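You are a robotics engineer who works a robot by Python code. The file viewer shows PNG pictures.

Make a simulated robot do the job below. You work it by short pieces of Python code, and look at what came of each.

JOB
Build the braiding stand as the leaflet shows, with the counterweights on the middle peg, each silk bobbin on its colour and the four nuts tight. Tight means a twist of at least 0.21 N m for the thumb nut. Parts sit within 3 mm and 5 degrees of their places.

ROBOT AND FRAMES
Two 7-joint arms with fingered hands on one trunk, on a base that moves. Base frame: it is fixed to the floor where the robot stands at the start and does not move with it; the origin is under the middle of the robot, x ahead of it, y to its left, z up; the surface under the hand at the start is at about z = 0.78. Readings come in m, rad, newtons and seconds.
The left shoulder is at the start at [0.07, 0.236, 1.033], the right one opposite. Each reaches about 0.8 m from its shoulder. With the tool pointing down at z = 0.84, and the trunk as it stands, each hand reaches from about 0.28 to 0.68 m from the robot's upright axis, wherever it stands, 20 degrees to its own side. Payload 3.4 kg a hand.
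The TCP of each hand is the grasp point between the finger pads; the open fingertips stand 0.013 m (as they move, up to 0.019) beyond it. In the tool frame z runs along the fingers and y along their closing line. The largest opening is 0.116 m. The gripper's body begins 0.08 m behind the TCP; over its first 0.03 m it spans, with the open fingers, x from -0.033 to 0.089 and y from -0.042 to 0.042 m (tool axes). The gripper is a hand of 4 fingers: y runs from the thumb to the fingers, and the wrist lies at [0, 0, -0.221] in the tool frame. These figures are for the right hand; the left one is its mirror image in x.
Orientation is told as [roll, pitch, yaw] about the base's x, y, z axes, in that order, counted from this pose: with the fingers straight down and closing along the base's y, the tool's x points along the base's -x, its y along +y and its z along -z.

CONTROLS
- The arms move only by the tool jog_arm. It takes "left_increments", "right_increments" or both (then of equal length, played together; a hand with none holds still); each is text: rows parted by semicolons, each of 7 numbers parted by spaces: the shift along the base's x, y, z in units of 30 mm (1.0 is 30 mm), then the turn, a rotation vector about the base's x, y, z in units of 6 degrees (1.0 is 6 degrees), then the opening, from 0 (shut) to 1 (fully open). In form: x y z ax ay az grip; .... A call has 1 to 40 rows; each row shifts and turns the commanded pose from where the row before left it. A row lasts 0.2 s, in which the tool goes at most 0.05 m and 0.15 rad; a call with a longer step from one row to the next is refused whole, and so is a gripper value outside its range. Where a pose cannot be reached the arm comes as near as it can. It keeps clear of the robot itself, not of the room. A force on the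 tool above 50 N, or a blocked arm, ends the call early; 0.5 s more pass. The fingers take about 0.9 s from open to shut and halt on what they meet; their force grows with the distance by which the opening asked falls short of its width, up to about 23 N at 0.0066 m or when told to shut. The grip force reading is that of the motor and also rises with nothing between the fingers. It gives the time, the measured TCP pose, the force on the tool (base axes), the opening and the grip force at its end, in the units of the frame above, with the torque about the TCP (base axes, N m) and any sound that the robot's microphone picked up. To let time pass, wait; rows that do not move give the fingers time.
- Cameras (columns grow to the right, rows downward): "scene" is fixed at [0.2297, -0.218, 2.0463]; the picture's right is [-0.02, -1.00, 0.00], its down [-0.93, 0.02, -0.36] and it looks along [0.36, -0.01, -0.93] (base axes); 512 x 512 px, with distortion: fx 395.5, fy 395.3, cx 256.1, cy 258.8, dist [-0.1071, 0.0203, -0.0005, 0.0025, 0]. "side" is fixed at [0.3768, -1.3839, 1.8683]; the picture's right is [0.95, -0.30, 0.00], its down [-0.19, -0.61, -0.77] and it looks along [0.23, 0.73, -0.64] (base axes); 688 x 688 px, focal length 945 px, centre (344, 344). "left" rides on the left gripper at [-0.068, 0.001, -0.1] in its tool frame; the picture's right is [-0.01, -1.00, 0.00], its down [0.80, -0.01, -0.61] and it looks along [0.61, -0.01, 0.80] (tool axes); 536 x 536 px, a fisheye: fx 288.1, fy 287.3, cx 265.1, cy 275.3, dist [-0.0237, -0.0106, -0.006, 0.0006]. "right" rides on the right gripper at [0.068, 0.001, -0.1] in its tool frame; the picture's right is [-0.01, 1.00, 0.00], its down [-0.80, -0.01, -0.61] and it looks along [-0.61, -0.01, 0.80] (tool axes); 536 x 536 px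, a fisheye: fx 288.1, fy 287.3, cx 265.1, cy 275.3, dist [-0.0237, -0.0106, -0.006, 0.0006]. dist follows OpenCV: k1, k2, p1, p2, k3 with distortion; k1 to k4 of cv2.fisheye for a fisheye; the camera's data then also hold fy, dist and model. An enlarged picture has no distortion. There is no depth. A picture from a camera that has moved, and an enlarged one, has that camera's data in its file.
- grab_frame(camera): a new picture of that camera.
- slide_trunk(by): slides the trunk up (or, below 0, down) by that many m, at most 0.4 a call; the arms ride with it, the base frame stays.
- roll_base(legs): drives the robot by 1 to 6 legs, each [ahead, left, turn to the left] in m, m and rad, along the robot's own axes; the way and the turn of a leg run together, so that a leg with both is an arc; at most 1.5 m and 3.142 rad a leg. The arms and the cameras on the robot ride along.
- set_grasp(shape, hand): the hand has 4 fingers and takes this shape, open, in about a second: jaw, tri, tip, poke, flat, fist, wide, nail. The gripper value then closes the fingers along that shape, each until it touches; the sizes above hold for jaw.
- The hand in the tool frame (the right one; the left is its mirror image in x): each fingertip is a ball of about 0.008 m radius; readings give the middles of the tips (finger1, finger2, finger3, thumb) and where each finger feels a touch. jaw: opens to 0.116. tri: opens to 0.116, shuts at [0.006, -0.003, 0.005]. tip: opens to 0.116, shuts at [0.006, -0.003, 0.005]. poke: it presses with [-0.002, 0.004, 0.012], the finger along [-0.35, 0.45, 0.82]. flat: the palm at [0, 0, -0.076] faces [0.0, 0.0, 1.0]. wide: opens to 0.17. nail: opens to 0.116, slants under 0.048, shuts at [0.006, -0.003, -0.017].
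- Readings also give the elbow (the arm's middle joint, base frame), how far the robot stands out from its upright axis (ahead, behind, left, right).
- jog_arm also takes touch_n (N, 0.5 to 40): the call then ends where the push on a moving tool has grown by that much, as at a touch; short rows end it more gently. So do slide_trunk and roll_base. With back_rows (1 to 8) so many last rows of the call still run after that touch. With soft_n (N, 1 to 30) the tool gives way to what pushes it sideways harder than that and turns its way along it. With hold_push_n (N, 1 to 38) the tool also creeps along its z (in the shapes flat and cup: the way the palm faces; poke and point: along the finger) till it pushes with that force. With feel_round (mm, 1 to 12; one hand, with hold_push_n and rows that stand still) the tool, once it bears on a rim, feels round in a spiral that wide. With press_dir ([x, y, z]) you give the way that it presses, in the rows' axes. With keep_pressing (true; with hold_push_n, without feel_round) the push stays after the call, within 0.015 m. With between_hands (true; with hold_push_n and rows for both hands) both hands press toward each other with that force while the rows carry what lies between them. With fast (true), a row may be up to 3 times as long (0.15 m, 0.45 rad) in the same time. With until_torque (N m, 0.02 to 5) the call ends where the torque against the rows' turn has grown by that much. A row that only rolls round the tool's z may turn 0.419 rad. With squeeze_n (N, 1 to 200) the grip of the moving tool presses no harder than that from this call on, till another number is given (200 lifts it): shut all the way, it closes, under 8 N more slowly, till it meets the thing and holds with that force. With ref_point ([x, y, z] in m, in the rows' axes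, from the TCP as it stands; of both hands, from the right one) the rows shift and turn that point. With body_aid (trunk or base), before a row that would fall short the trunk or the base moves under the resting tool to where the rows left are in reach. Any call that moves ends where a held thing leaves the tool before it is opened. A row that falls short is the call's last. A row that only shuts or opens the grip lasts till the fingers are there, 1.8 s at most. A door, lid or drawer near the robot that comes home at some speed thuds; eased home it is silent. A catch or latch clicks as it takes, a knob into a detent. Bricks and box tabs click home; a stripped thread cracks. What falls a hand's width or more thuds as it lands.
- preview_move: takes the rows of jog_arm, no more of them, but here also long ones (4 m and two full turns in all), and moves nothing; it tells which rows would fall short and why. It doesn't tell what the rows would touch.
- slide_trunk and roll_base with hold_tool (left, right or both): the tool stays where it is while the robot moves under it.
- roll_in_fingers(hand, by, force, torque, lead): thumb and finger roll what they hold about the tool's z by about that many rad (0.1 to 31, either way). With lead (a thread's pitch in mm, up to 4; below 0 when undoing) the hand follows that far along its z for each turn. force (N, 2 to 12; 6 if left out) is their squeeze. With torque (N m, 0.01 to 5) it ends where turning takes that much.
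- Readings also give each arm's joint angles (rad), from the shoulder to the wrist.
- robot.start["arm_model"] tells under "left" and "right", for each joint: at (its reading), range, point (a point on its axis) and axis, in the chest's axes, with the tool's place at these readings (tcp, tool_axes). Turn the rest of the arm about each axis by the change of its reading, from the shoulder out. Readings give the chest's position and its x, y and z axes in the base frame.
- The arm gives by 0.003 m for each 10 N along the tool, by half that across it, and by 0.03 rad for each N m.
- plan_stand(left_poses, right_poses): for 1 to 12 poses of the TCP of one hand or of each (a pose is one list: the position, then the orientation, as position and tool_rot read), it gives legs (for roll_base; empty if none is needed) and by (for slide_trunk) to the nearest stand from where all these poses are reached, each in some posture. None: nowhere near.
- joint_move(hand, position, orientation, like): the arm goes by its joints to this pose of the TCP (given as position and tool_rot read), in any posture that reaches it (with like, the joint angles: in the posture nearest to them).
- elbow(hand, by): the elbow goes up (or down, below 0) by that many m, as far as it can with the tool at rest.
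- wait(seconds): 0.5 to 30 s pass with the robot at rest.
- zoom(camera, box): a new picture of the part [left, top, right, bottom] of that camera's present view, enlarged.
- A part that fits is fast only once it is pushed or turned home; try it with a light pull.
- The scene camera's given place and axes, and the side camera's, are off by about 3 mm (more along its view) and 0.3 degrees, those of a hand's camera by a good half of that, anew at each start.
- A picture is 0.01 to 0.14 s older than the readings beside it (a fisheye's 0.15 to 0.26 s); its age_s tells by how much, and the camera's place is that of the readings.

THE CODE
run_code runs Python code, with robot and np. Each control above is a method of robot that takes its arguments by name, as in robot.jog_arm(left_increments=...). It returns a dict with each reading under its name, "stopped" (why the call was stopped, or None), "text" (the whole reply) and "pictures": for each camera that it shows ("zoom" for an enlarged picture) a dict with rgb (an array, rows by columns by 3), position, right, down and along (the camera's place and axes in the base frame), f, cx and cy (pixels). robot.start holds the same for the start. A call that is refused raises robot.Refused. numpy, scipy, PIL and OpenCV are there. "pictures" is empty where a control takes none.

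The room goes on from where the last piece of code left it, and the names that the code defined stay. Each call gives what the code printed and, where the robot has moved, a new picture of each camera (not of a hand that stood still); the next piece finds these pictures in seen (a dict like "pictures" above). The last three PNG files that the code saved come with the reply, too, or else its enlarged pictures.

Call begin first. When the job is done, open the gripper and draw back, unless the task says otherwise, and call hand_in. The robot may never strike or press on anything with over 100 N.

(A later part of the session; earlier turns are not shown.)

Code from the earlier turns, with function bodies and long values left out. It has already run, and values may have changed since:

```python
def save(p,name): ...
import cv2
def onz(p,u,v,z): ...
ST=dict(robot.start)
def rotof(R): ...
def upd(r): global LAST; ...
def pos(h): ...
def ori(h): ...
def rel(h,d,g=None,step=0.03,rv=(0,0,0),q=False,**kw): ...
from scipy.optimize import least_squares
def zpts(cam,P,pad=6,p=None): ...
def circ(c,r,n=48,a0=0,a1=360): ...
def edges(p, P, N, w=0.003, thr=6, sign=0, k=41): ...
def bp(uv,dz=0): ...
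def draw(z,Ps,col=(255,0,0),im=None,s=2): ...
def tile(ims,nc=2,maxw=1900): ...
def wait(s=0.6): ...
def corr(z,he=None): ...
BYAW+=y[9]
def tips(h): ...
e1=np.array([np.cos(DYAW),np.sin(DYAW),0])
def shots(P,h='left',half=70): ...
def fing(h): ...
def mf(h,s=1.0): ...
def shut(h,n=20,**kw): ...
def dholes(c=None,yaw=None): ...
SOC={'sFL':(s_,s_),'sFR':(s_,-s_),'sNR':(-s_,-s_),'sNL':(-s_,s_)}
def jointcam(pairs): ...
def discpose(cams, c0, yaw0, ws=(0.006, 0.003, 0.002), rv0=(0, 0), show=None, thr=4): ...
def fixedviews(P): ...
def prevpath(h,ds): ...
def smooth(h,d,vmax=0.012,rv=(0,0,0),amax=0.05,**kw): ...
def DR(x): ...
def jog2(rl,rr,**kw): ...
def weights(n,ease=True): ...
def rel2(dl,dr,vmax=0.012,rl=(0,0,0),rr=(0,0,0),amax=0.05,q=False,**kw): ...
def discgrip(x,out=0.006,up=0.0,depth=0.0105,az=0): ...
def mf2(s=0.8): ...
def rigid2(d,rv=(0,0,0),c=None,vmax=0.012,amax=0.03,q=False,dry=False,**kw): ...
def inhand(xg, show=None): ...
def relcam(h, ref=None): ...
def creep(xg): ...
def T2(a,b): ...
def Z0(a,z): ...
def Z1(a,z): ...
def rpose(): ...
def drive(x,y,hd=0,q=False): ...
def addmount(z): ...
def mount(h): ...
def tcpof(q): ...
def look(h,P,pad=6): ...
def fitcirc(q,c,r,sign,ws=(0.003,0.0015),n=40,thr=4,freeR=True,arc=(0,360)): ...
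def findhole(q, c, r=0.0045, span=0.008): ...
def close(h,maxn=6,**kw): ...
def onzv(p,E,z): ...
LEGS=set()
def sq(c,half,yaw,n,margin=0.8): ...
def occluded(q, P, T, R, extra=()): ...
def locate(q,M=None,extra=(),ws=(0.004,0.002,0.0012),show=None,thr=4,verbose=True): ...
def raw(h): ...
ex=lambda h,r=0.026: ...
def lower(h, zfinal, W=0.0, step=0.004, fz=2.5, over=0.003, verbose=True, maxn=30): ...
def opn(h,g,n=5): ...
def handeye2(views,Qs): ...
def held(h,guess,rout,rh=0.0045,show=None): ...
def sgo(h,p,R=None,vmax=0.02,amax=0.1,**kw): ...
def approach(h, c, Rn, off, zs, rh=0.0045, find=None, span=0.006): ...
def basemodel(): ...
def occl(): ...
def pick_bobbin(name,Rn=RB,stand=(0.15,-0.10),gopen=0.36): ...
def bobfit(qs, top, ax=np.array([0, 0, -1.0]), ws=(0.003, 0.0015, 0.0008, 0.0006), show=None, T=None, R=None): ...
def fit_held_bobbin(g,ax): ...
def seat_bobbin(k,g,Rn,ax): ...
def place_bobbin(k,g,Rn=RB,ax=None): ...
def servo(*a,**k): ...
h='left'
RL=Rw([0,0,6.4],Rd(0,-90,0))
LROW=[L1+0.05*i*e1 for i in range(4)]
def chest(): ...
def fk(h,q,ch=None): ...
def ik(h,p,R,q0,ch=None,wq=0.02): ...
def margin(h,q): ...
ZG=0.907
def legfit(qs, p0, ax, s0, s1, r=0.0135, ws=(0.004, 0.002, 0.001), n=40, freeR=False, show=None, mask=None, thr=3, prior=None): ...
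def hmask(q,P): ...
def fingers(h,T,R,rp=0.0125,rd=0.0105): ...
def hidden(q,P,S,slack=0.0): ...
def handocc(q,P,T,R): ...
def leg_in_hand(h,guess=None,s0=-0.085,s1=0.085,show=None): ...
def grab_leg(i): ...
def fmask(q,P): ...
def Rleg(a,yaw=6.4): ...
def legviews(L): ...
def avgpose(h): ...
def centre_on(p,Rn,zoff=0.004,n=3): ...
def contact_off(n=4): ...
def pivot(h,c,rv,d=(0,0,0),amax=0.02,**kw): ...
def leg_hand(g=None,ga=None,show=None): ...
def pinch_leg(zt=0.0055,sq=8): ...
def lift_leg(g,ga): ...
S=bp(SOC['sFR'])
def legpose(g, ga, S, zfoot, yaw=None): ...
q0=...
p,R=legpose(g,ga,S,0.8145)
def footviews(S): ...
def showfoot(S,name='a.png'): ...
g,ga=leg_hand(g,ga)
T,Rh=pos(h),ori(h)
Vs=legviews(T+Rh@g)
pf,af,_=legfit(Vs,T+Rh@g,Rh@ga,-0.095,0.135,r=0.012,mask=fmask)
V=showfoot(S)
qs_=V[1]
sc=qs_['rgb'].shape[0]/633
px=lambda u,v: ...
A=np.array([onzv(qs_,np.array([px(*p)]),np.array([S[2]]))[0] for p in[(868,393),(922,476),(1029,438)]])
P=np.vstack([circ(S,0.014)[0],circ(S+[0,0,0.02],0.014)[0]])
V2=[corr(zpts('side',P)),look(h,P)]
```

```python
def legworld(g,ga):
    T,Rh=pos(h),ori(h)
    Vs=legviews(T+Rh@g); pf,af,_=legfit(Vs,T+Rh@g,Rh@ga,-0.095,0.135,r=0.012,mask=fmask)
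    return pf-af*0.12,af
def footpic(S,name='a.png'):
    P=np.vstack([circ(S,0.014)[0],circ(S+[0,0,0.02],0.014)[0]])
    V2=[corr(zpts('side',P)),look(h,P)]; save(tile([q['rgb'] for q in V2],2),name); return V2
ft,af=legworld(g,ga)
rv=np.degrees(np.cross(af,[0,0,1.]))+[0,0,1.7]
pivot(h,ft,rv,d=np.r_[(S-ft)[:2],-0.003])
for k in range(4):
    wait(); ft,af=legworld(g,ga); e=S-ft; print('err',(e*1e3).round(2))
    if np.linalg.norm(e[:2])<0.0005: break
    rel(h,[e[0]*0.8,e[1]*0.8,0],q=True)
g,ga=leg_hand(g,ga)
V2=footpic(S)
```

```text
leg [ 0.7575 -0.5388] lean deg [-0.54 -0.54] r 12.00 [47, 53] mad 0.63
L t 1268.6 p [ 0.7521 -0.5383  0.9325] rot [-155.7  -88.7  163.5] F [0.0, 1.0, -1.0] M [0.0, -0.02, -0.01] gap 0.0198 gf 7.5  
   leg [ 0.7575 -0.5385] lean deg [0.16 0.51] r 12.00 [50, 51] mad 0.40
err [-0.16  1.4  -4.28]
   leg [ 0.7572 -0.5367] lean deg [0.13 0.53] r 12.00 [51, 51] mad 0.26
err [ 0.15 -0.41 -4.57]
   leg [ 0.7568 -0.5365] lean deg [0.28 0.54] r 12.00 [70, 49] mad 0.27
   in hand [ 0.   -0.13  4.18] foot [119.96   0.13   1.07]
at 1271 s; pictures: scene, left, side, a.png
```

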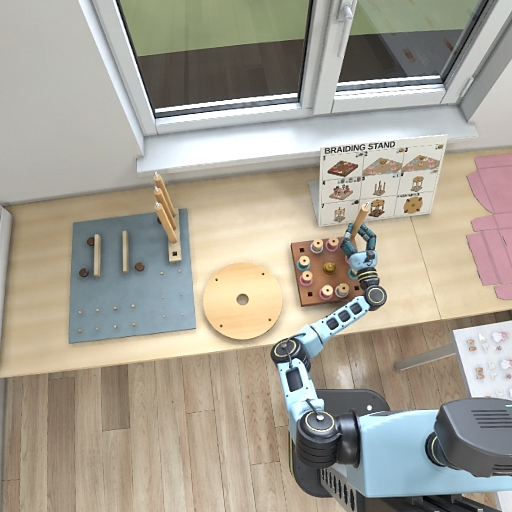

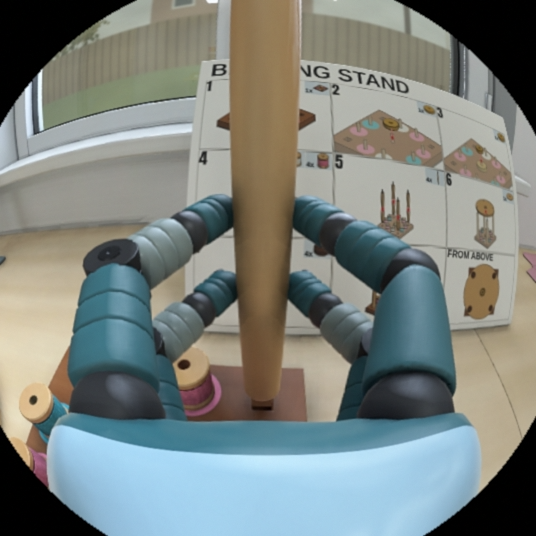

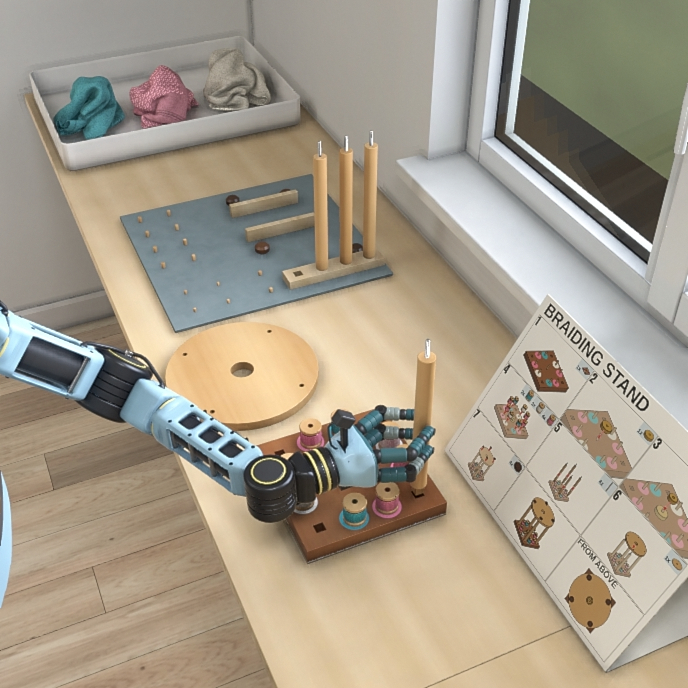

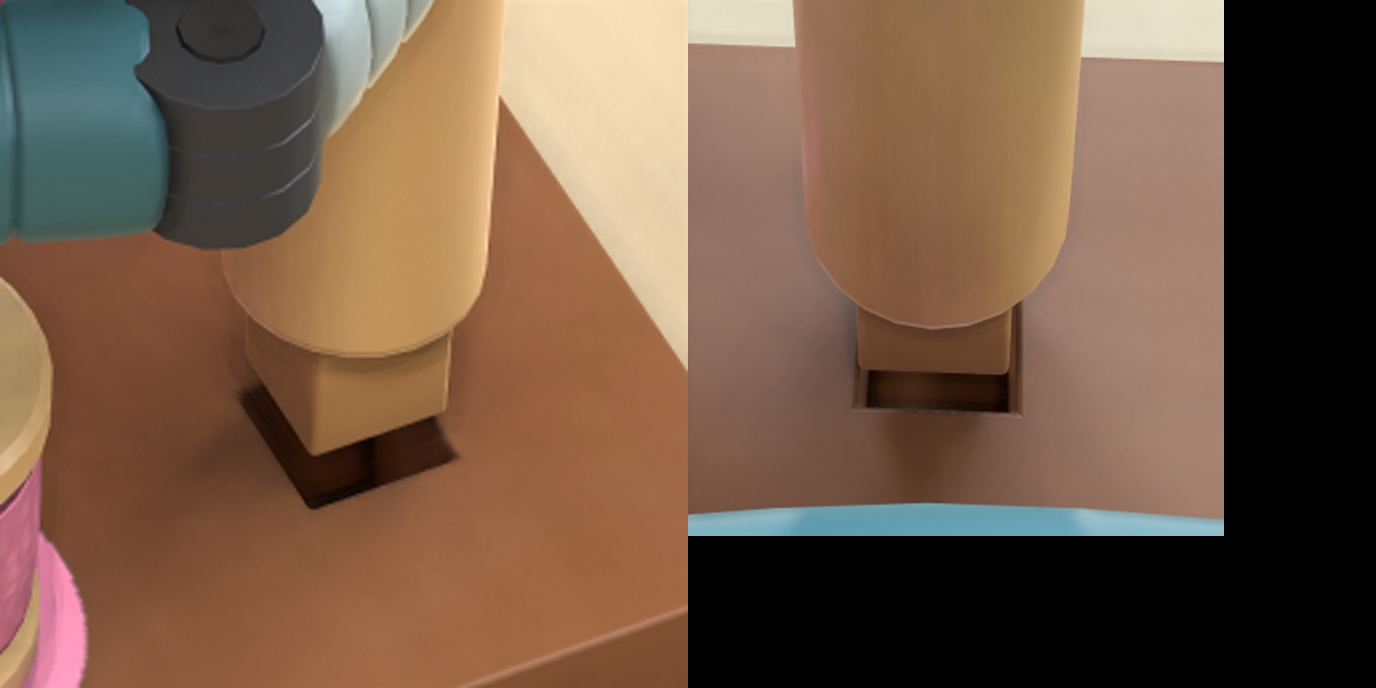

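```python
rel(h,[0,-0.0003,0],q=True)
ok=lower(h,0.9085,W=0.65,step=0.003,fz=2.5); print(ok,pos(h))
g,ga=leg_hand(g,ga); fing(h)
V2=footpic(S)
```

```text
z-left 20.3 [-0.23 -0.1  -1.09]
   z-left 17.5 [ 0.09 -0.09 -0.94]
   z-left 15.9 [ 0.06 -0.59 -0.45]
   z-left 12.4 [ 0.07  0.01 -0.54]
   z-left 10.6 [ 0.17 -0.22 -0.77]
   z-left 4.9 [ 0.07 -0.31 -0.25]
   z-left 3.9 [-0.22 -0.07 -0.65]
   z-left 3.9 [ 0.05 -0.05 -1.02]
   z-left 3.5 [ 0.14  0.01 -0.81]
   z-left 2.2 [ 0.44 -0.29 -0.38]
   z-left 1.9 [ 0.62 -0.09  3.6 ]
True [ 0.7513 -0.5369  0.9104]
   leg [ 0.7554 -0.5365] lean deg [-0.21  0.48] r 12.00 [70, 49] mad 0.25
   in hand [ 0.   -0.12  4.03] foot [119.97   0.03   1.46]
   tips [[-0.0187, 0.0168, 0.004], [0.0191, 0.0176, 0.0049], [0.0194, -0.0178, 0.0044], [-0.0188, -0.0186, 0.0043]] touch [[-0.0185, 0.0115, 0.0049], [0.0194, 0.012, 0.0038], [0.0185, -0.0118, 0.0037], [-0.0189, -0.0126, 0.0052]] gap 0.0197 gf 8.1
at 1286 s; pictures: scene, left, side, a.png
```

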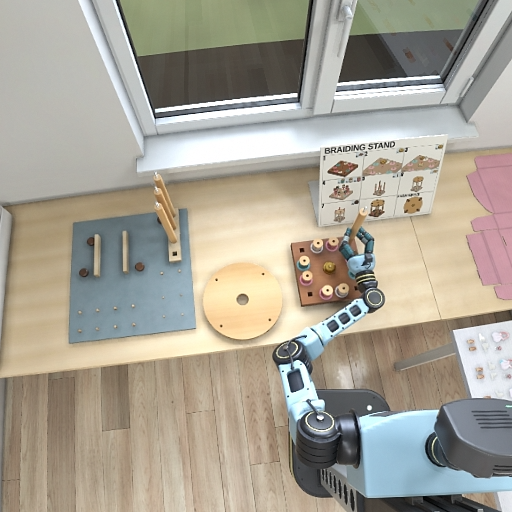

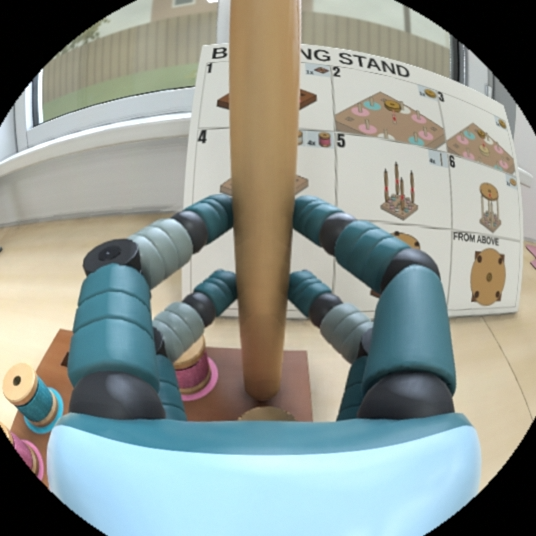

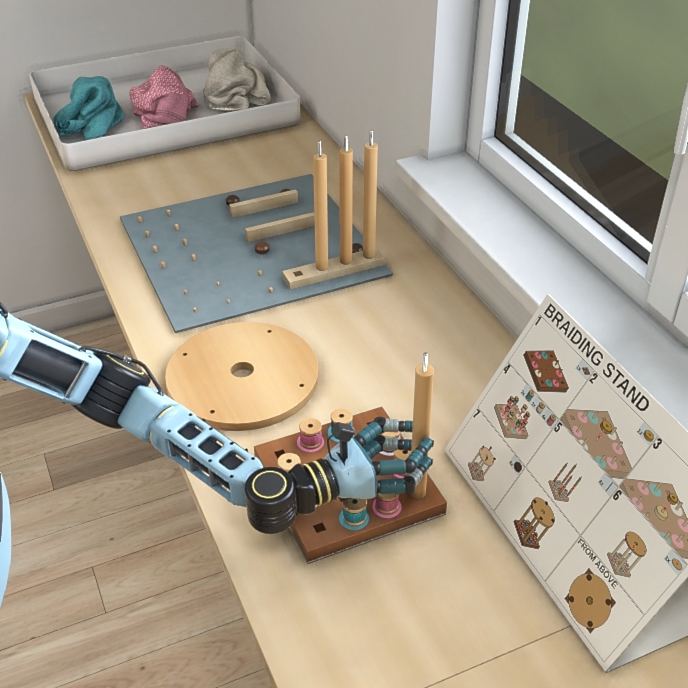

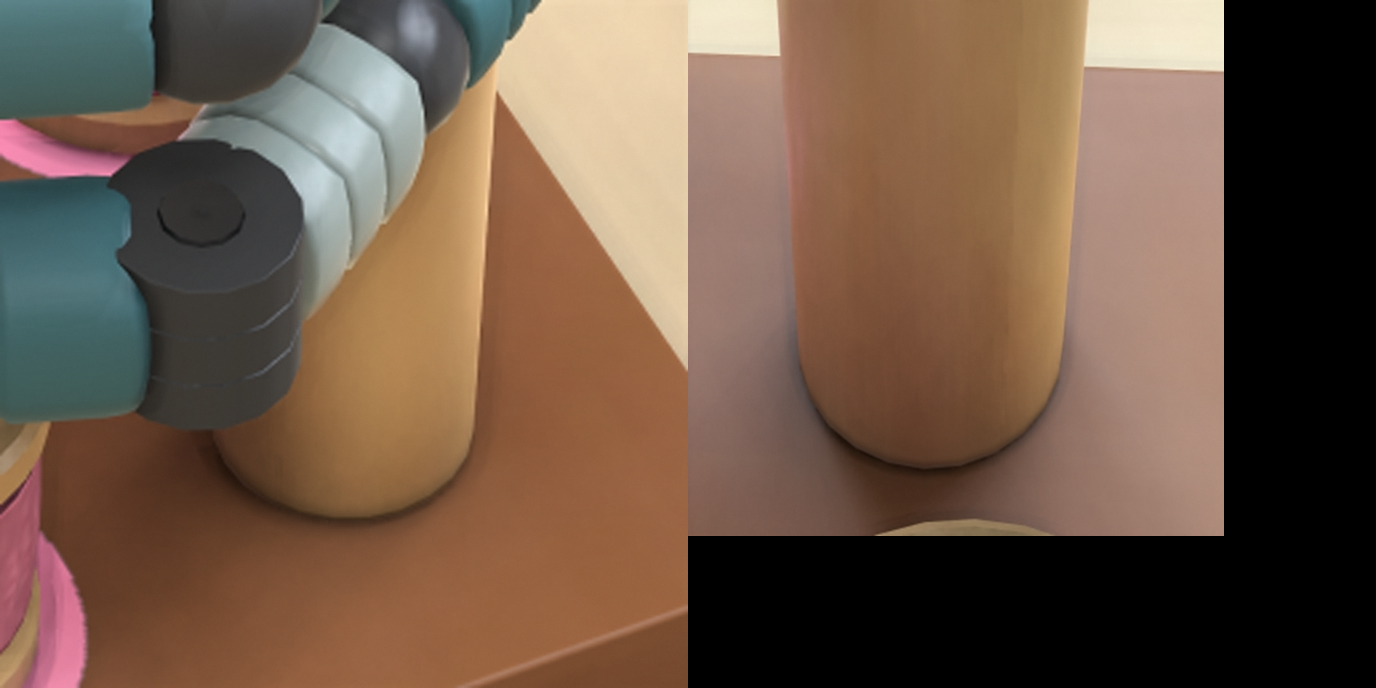

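```python
def shoulder_z(q,c,z0,r=0.012,span=60,w=0.003,sign=0):
    v=np.array(q['position'])-c; a0=np.arctan2(v[1],v[0]); a=a0+np.radians(np.linspace(-span,span,25)); N=np.c_[np.cos(a),np.sin(a),0*a]
    P=np.r_[c[:2],z0]+r*N; E,ok,b=edges(q,P,np.tile([0,0,1.],(len(P),1)),w=w,thr=2,sign=sign)
    def f(x): return np.linalg.norm((onzv(q,E[ok],np.full(ok.sum(),x[0]))-c)[:,:2],axis=1)-r
    s=least_squares(f,[z0],loss='cauchy',f_scale=0.0003,x_scale=0.001); return s.x[0],E[ok]
ft,af=legworld(g,ga)
z,E=shoulder_z(V2[0],S,S[2]+0.001,sign=1); print('shoulder z',z,'board',S[2])
tops=[S+[0,0,0.24],np.r_[LROW[1][:2],1.046]]
VV=[]
for t_ in tops:
    q=corr(zpts('side',np.vstack([circ(t_,0.016)[0],circ(t_+[0,0,0.032],0.016)[0]]))); VV.append(draw(q,np.vstack([circ(t_,0.012)[0],t_+[0,0,0.03]]),s=1))
    q=corr(zpts('scene',np.vstack([circ(t_,0.016)[0],circ(t_+[0,0,0.032],0.016)[0]]))); VV.append(cv2.resize(draw(q,np.vstack([circ(t_,0.012)[0],t_+[0,0,0.03]]),s=1),(688,688)))
print(tops, ft+af*0.258)
save(tile(VV,2),'a.png')
```

```text
leg [ 0.7564 -0.5367] lean deg [-0.36  0.59] r 12.00 [51, 52] mad 0.46
shoulder z 0.8090118479808461 board 0.8083184603927703
[array([ 0.7571, -0.5382,  1.0483]), array([0.7882, 0.0551, 1.046 ])] [ 0.7555 -0.5353  1.0485]
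at 1286 s; pictures: a.png
```

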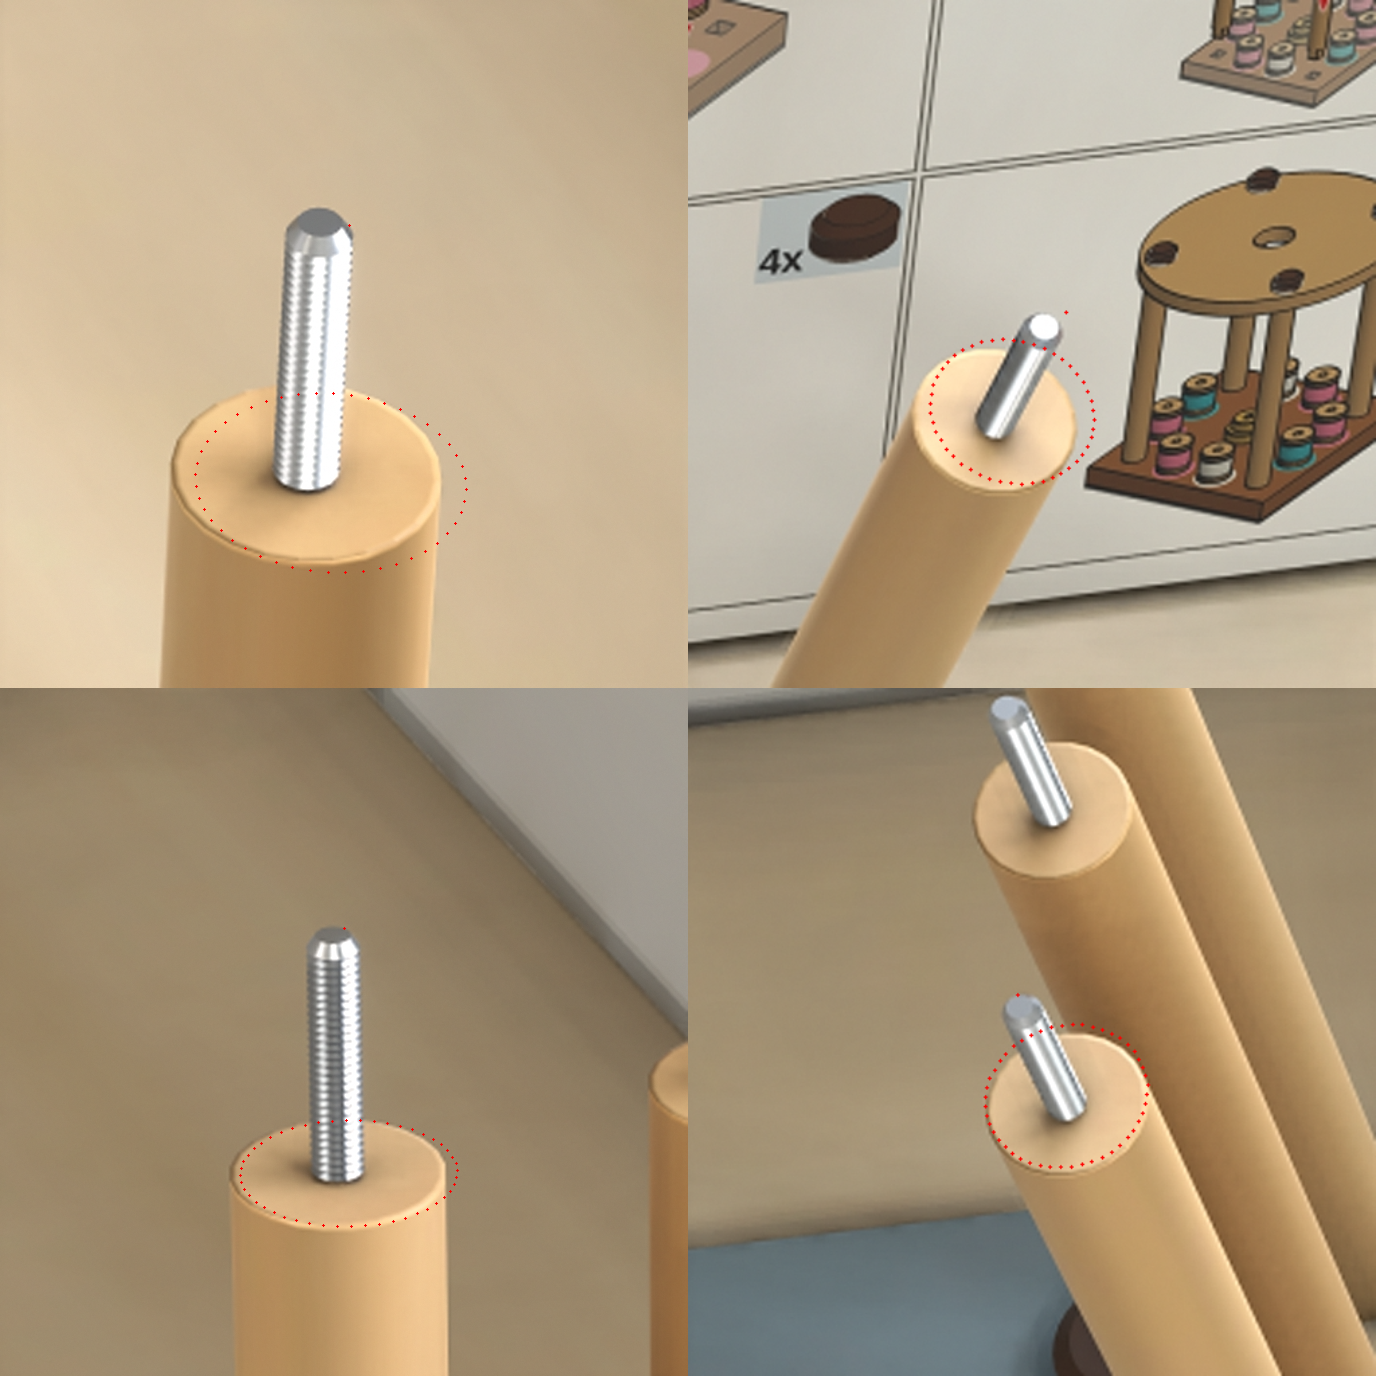

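```python
rv=np.degrees(np.cross(af,[0,0,1.]))
pivot(h,S,rv); print(mf(h))
for i in range(3):
    rel(h,[0,0,-0.001],q=True); F=mf(h,0.8); print(pos(h),F,LAST.get('sound'),[k for k in LAST if 'sound' in k or 'heard' in k])
    if F[2]>8: break
ft,af=legworld(g,ga); g,ga=leg_hand(g,ga)
V2=footpic(S); z,E=shoulder_z(V2[0],S,S[2]+0.001,sign=1); print('shoulder z',z,'board',S[2]); print(LAST['text'])
```

```text
L t 1286.5 p [ 0.752  -0.5373  0.9103] rot [-172.3  -88.8 -180. ] F [1.3, -1.5, 4.1] M [-0.1, -0.03, 0.0] gap 0.0197 gf 8.3  
[-0.21 -0.78  4.  ]
[ 0.7514 -0.5378  0.9098] [ 0.72 -0.42  4.08] None []
[ 0.7512 -0.538   0.9097] [ 0.67 -0.16  6.14] None []
[ 0.7515 -0.5381  0.9095] [0.34 0.08 8.03] None []
   leg [ 0.7571 -0.5379] lean deg [ 0.07 -0.  ] r 12.00 [50, 51] mad 0.47
   leg [ 0.7559 -0.5375] lean deg [0.31 0.02] r 12.00 [70, 48] mad 0.23
   in hand [ 0.   -0.15  4.01] foot [119.97   0.18   1.23]
shoulder z 0.8088111425729431 board 0.8083184603927703
time: 1291.0
left_position: [0.7515, -0.5381, 0.9095]
left_tool_rot: [-3.085, -1.551, -3.063]
left_contact_force: [0.1, 0.6, 7.8]
left_mean force: [0.34, 0.08, 8.03]
left_moment: [0.0, -0.01, -0.02]
left_finger_gap: 0.0198
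left_grip_force: 8.0
left_shape: jaw
left_fingertips: [[-0.0187, 0.0168, 0.004], [0.0188, 0.018, 0.0032], [0.0194, -0.0178, 0.0044], [-0.0188, -0.0186, 0.0043]]
left_touch: [[-0.0183, 0.0126, 0.0046], [0.0191, 0.0125, 0.0045], [0.0193, -0.0129, 0.0036], [-0.0195, -0.0119, 0.0039]]
left_joint angles: [0.719, 0.209, -1.161, 1.363, 2.264, 1.148, 0.049]
left_elbow: [0.3574, -0.3198, 0.935]
right_position: [0.2376, -1.0675, 1.0485]
right_tool_rot: [0.003, 0.003, -0.025]
right_contact_force: [-0.4, 0.1, -0.2]
right_mean force: [0.05, 0.12, -0.09]
right_moment: [-0.01, 0.0, 0.01]
right_finger_gap: 0.1157
right_grip_force: 0.0
right_shape: jaw
right_fingertips: [[0.0192, 0.0663, 0.0047], [-0.0189, 0.0663, 0.0046], [-0.0187, -0.0669, 0.0053], [0.0182, -0.0659, 0.0051]]
right_joint angles: [1.466, 2.466, -1.026, 2.281, -1.183, 1.873, 1.471]
right_elbow: [-0.0429, -1.0038, 1.1707]
trunk travel left (down, up): [-0.641, 0.299]
robot x, y, heading: [0.0912, -0.5843, -0.022]
stands out: [0.678, 0.263, 0.339, 0.56]
chest position: [0.0921, -0.5831, 1.1343]
chest axes: [[0.9997, -0.0227, 0.0001], [0.0227, 0.9997, 0.0014], [-0.0001, -0.0014, 1.0]]
at 1291 s; pictures: scene, left, side, a.png
```

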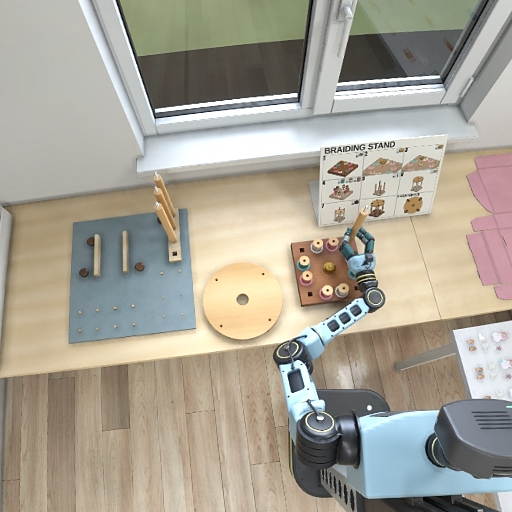

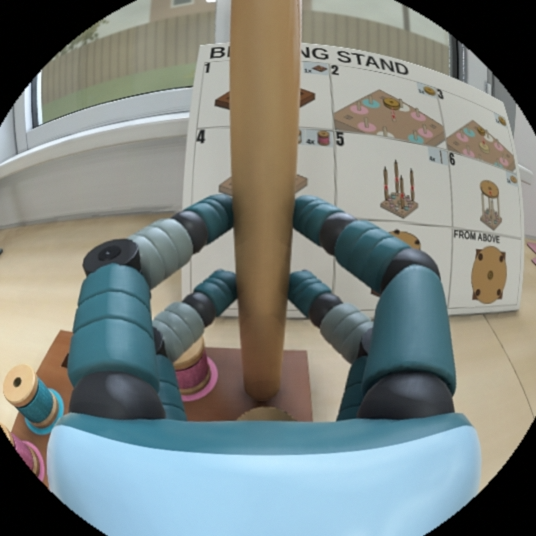

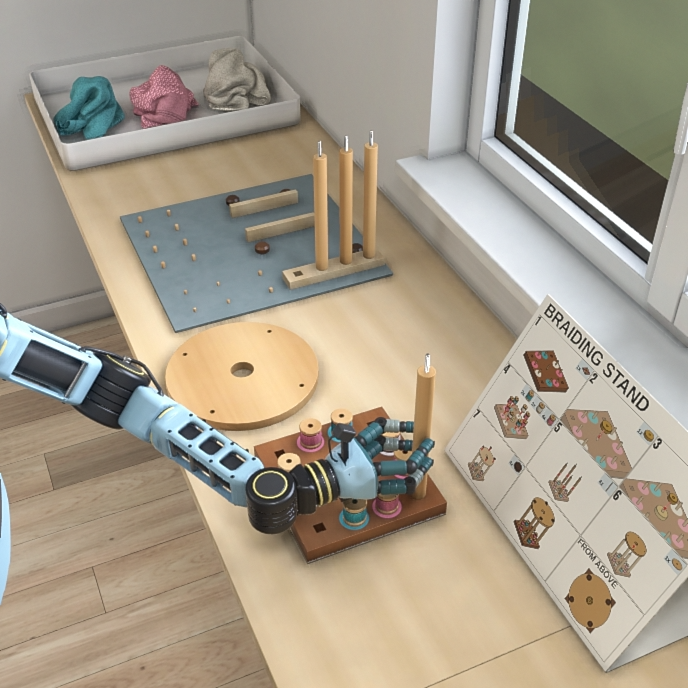

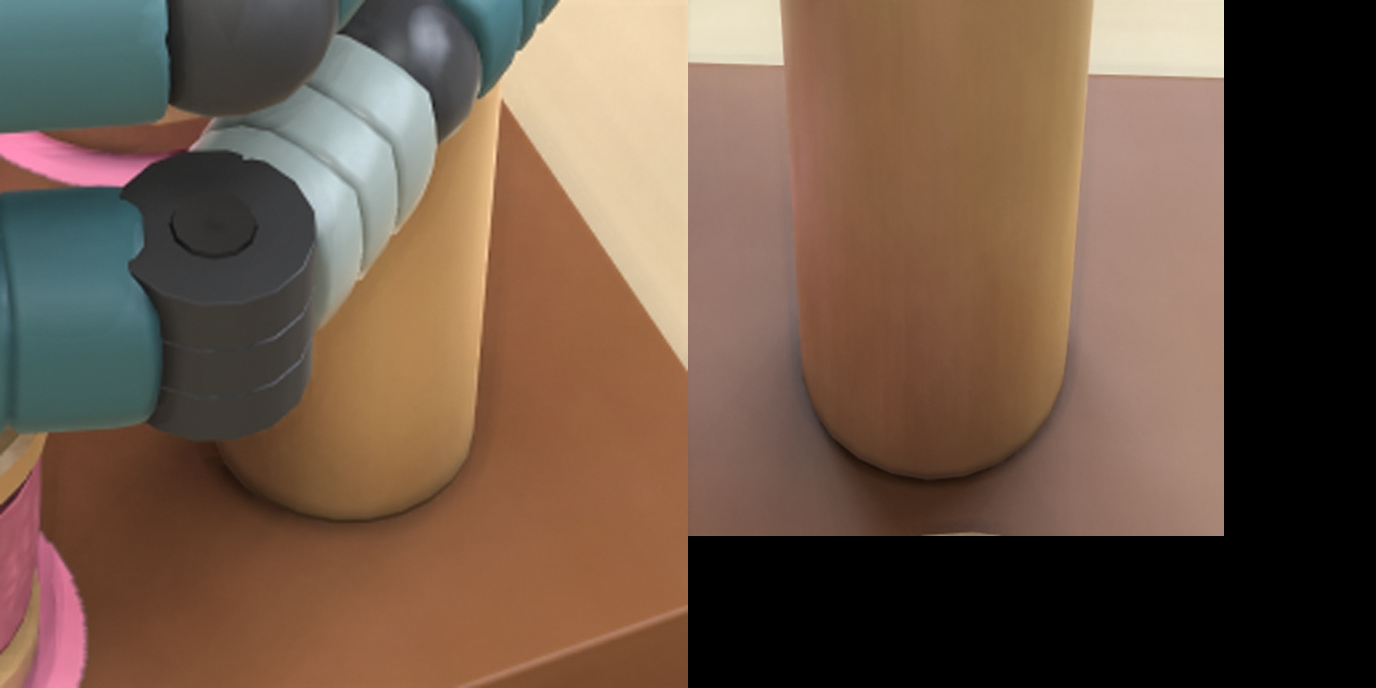

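```python
for i in range(7):
    rel(h,[0,0,0.001],q=True); F=mf(h,0.8); print(pos(h),F)
    if F[2]<-3: break
V2=footpic(S); z,E=shoulder_z(V2[0],S,S[2]+0.001,sign=1); print('shoulder z',z,'board',S[2])
```

```text
[ 0.7528 -0.5377  0.9088] [-0.78  0.57  6.62]
[ 0.7525 -0.5377  0.9088] [-0.07  0.42  6.17]
[ 0.7523 -0.5377  0.9089] [0.28 0.44 4.3 ]
[ 0.7525 -0.5378  0.9092] [ 0.01 -0.01  2.87]
[ 0.7527 -0.5363  0.9091] [-0.02 -0.08 -0.11]
[ 0.7527 -0.5364  0.9091] [-0.15 -0.1  -0.93]
[ 0.7535 -0.5382  0.912 ] [-0.04  0.16 -0.9 ]
shoulder z 0.8099491425404202 board 0.8083184603927703
at 1299 s; pictures: scene, left, side, a.png
```

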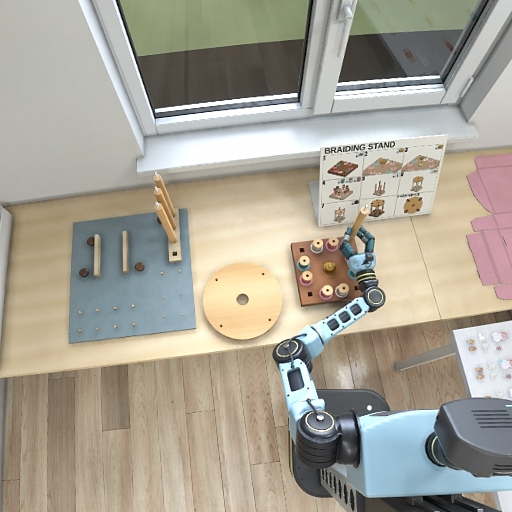

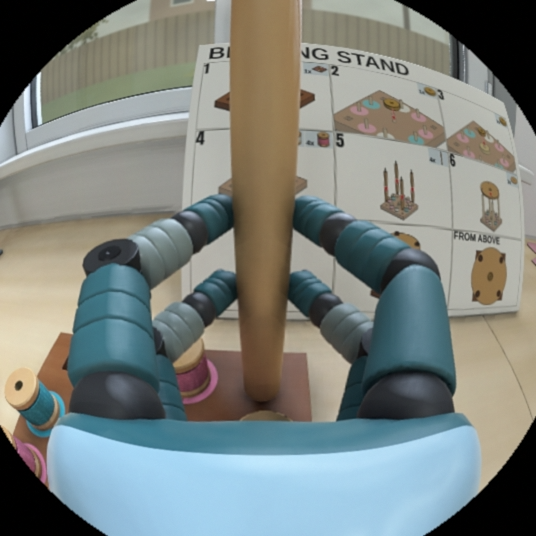

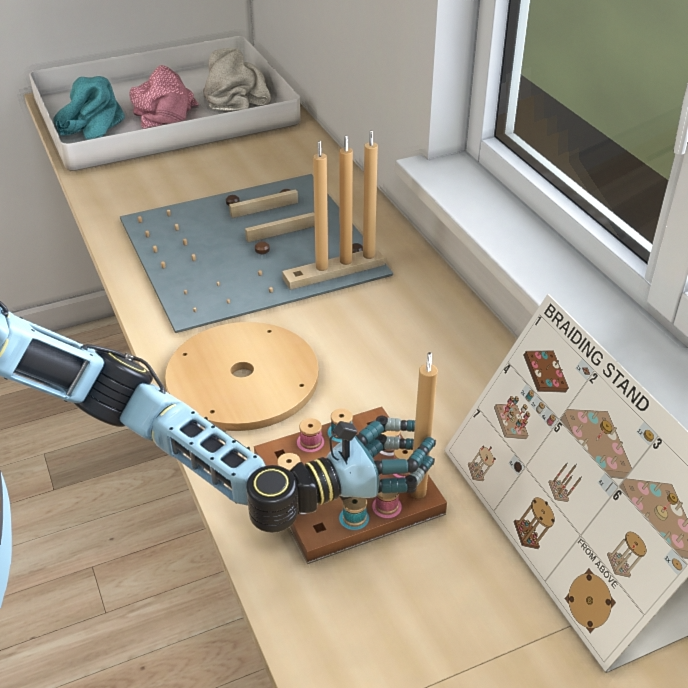

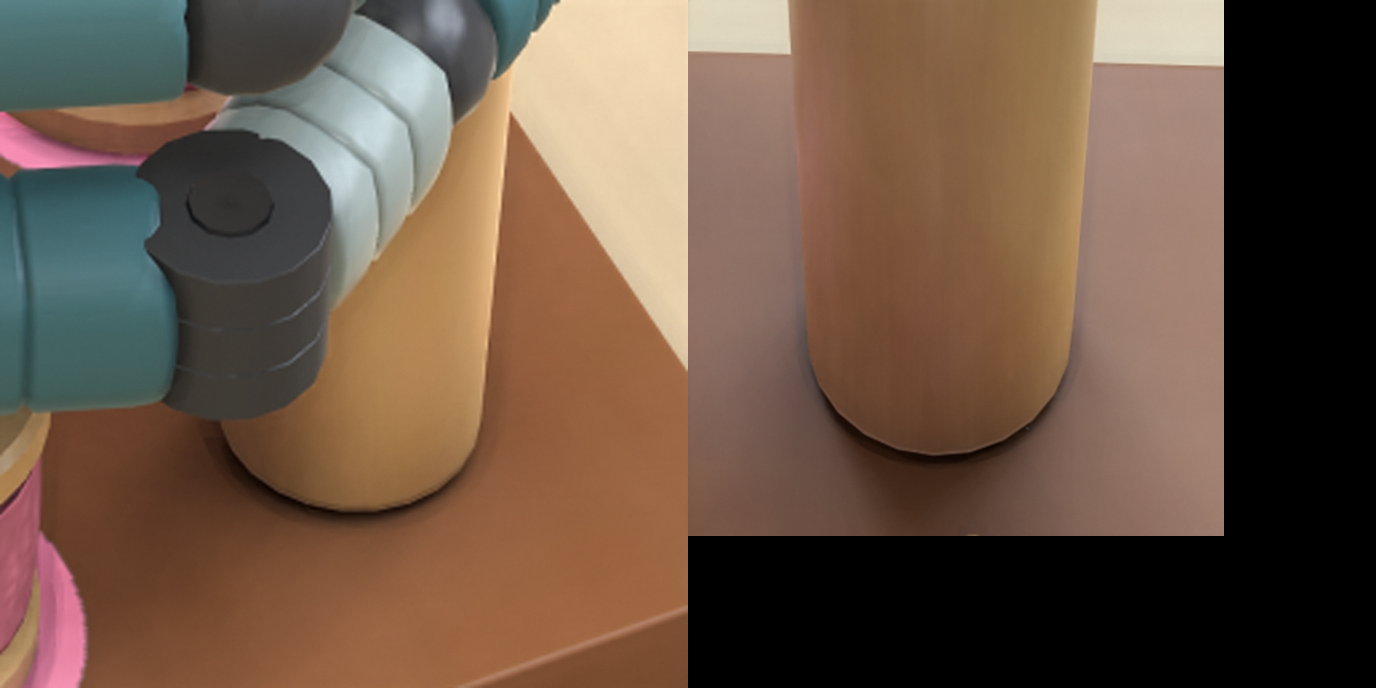

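```python
def setdown(S,g,ga):
    for k in range(2):
        wait(); ft,af=legworld(g,ga); e=S-(ft+af*0.10); print('  err at grip',(e*1e3).round(2))
        if np.linalg.norm(e[:2])<0.0007: break
        rel(h,[e[0]*0.7,e[1]*0.7,0],q=True)
    for i in range(8):
        F=mf(h,0.6)
        if F[2]>1.2: break
        rel(h,[0,0,-0.001],q=True)
    print('  down',pos(h),F)
def legrelease(S,back=0.07):
    opn(h,0.42); wait()
    r=rel(h,-ori(h)[:,2]*back,step=0.008,touch_n=4); assert not r['stopped']
    wait(); L=np.r_[S[:2],0.907]; pf,af,_=legfit(legviews(L),L,np.array([0,0,1.]),-0.095,0.135,r=0.012,mask=fmask); print('  leg off socket',((pf-L)*1e3).round(2)); return pf,af
setdown(S,g,ga)
legrelease(S); LEGS.add('sFR')
V2=footpic(S); z,E=shoulder_z(V2[0],S,S[2]+0.001,sign=1); print('shoulder z',z,'board',S[2])
```

```text
leg [ 0.7585 -0.538 ] lean deg [ 0.51 -0.04] r 12.00 [50, 51] mad 0.39
  err at grip [ -1.26  -0.19 -83.74]
   leg [ 0.7574 -0.538 ] lean deg [0.18 0.01] r 12.00 [49, 51] mad 0.46
  err at grip [ -0.32  -0.13 -83.05]
  down [ 0.7522 -0.5383  0.9116] [0.5  0.14 1.86]
L t 1311.7 p [ 0.6821 -0.5469  0.906 ] rot [ 178.8  -89.2 -171. ] F [-0.1, 0.8, -0.4] M [-0.01, -0.01, 0.0] gap 0.0484 gf 0.0  
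   leg [ 0.7571 -0.5383] lean deg [0.08 0.07] r 12.00 [77, 80] mad 0.48
  leg off socket [ 0.01 -0.1   0.  ]
shoulder z 0.8082878330799594 board 0.8083184603927703
at 1312 s; pictures: scene, left, side, a.png
```

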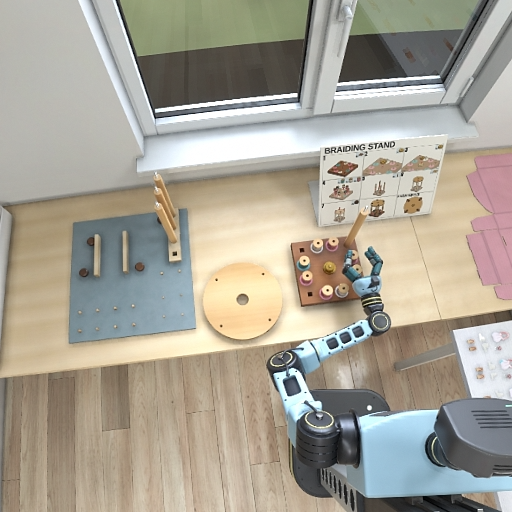

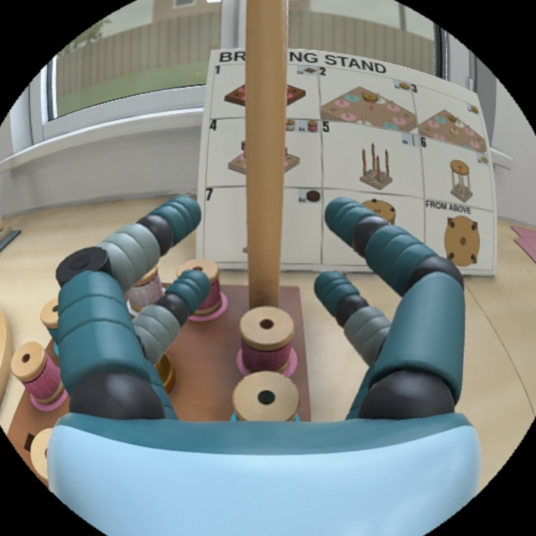

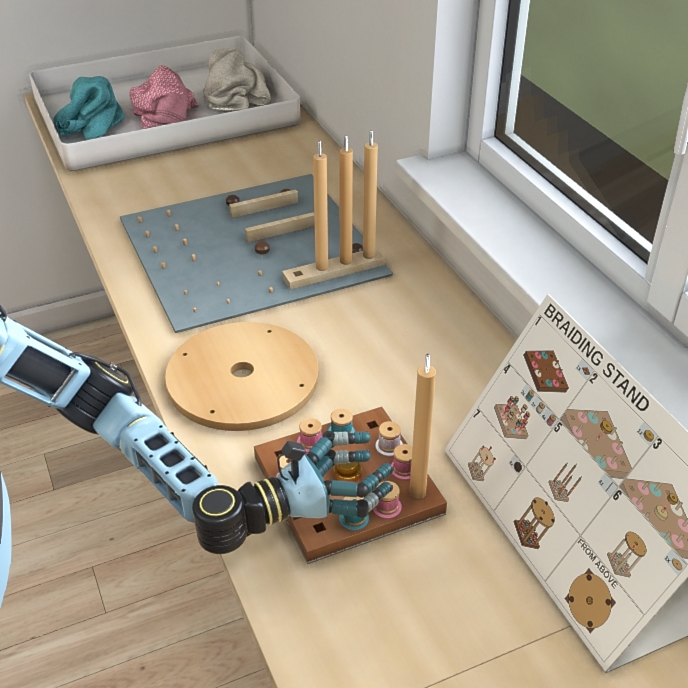

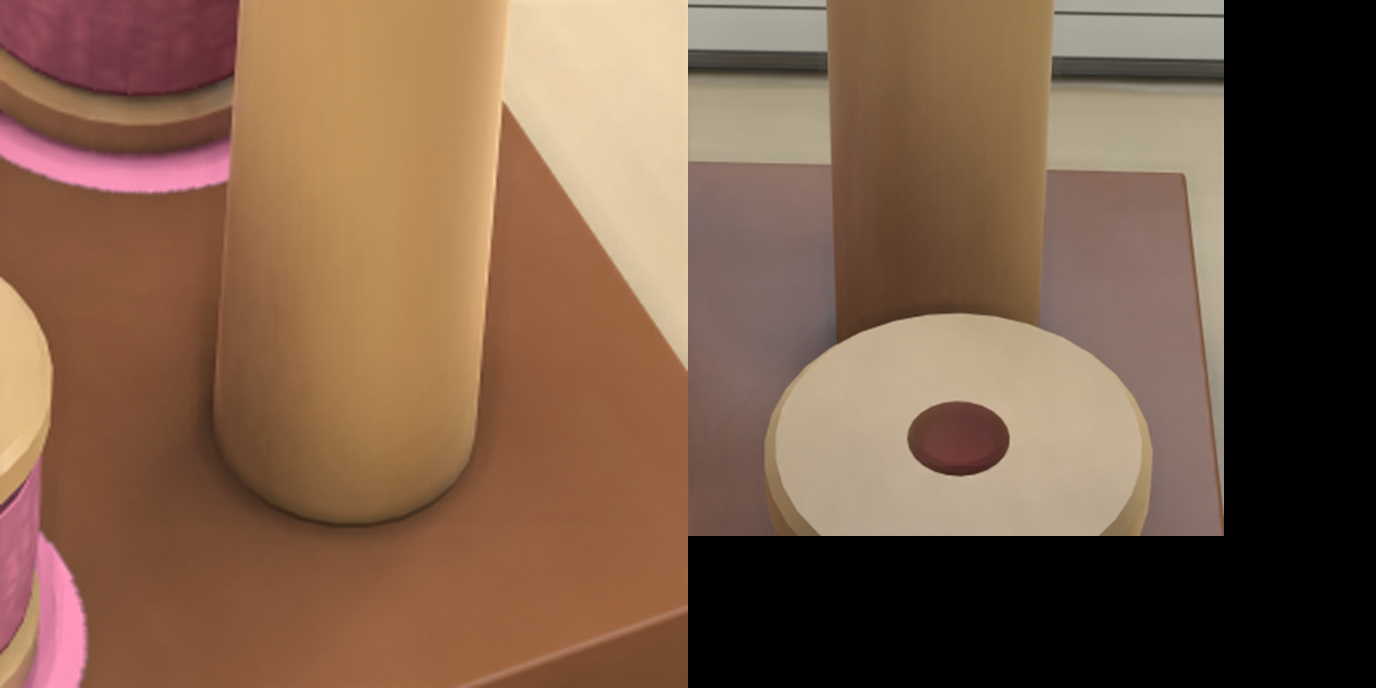

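```python
sgo(h,pos(h)+[0,0,0.03],RL)
drive(0.09,-0.15)
def legpre(L2):
    L=np.r_[L2[:2],ZG]; pre=L-e1*0.07
    sgo(h,pre+[0,0,0.02],RL,vmax=0.02); sgo(h,pre,RL,vmax=0.01)
    wait(); pf,af,_=legfit(legviews(L),L,np.array([0,0,1.]),-0.095,0.135,r=0.012,mask=fmask,show='a.png'); return pf,af
print(e1,ZG,LROW)
pf,af=legpre(LROW[1]); print(ST['left_joint angles'])
```

```text
L t 1313.2 p [ 0.6814 -0.5467  0.9384] rot [ 87.3 -89.7 -80.7] F [0.7, 0.1, 0.2] M [0.0, 0.0, 0.01] gap 0.0484 gf 0.1  
robot [ 0.0846 -0.1466 -0.004 ] 
[0.9937 0.112  0.    ] 0.907 [array([0.7385, 0.0495, 0.907 ]), array([0.7882, 0.0551, 0.907 ]), array([0.8379, 0.0607, 0.907 ]), array([0.8876, 0.0663, 0.907 ])]
L t 1318.8 p [0.7201 0.0469 0.9264] rot [-45.6 -89.8  52. ] F [0.3, 0.1, -0.4] M [0.02, 0.02, -0.01] gap 0.0485 gf 0.1  
L t 1319.7 p [0.7182 0.0479 0.9067] rot [ 137.2  -89.5 -131.3] F [0.3, 0.7, -0.1] M [-0.02, -0.01, -0.02] gap 0.0485 gf 0.1  
   leg [0.7865 0.0549] lean deg [0.08 0.05] r 12.00 [77, 79] mad 0.16
[0.588, 0.7, -1.08, 1.752, 2.342, 1.012, 0.11]
at 1320 s; pictures: scene, right, left, side, a.png
```

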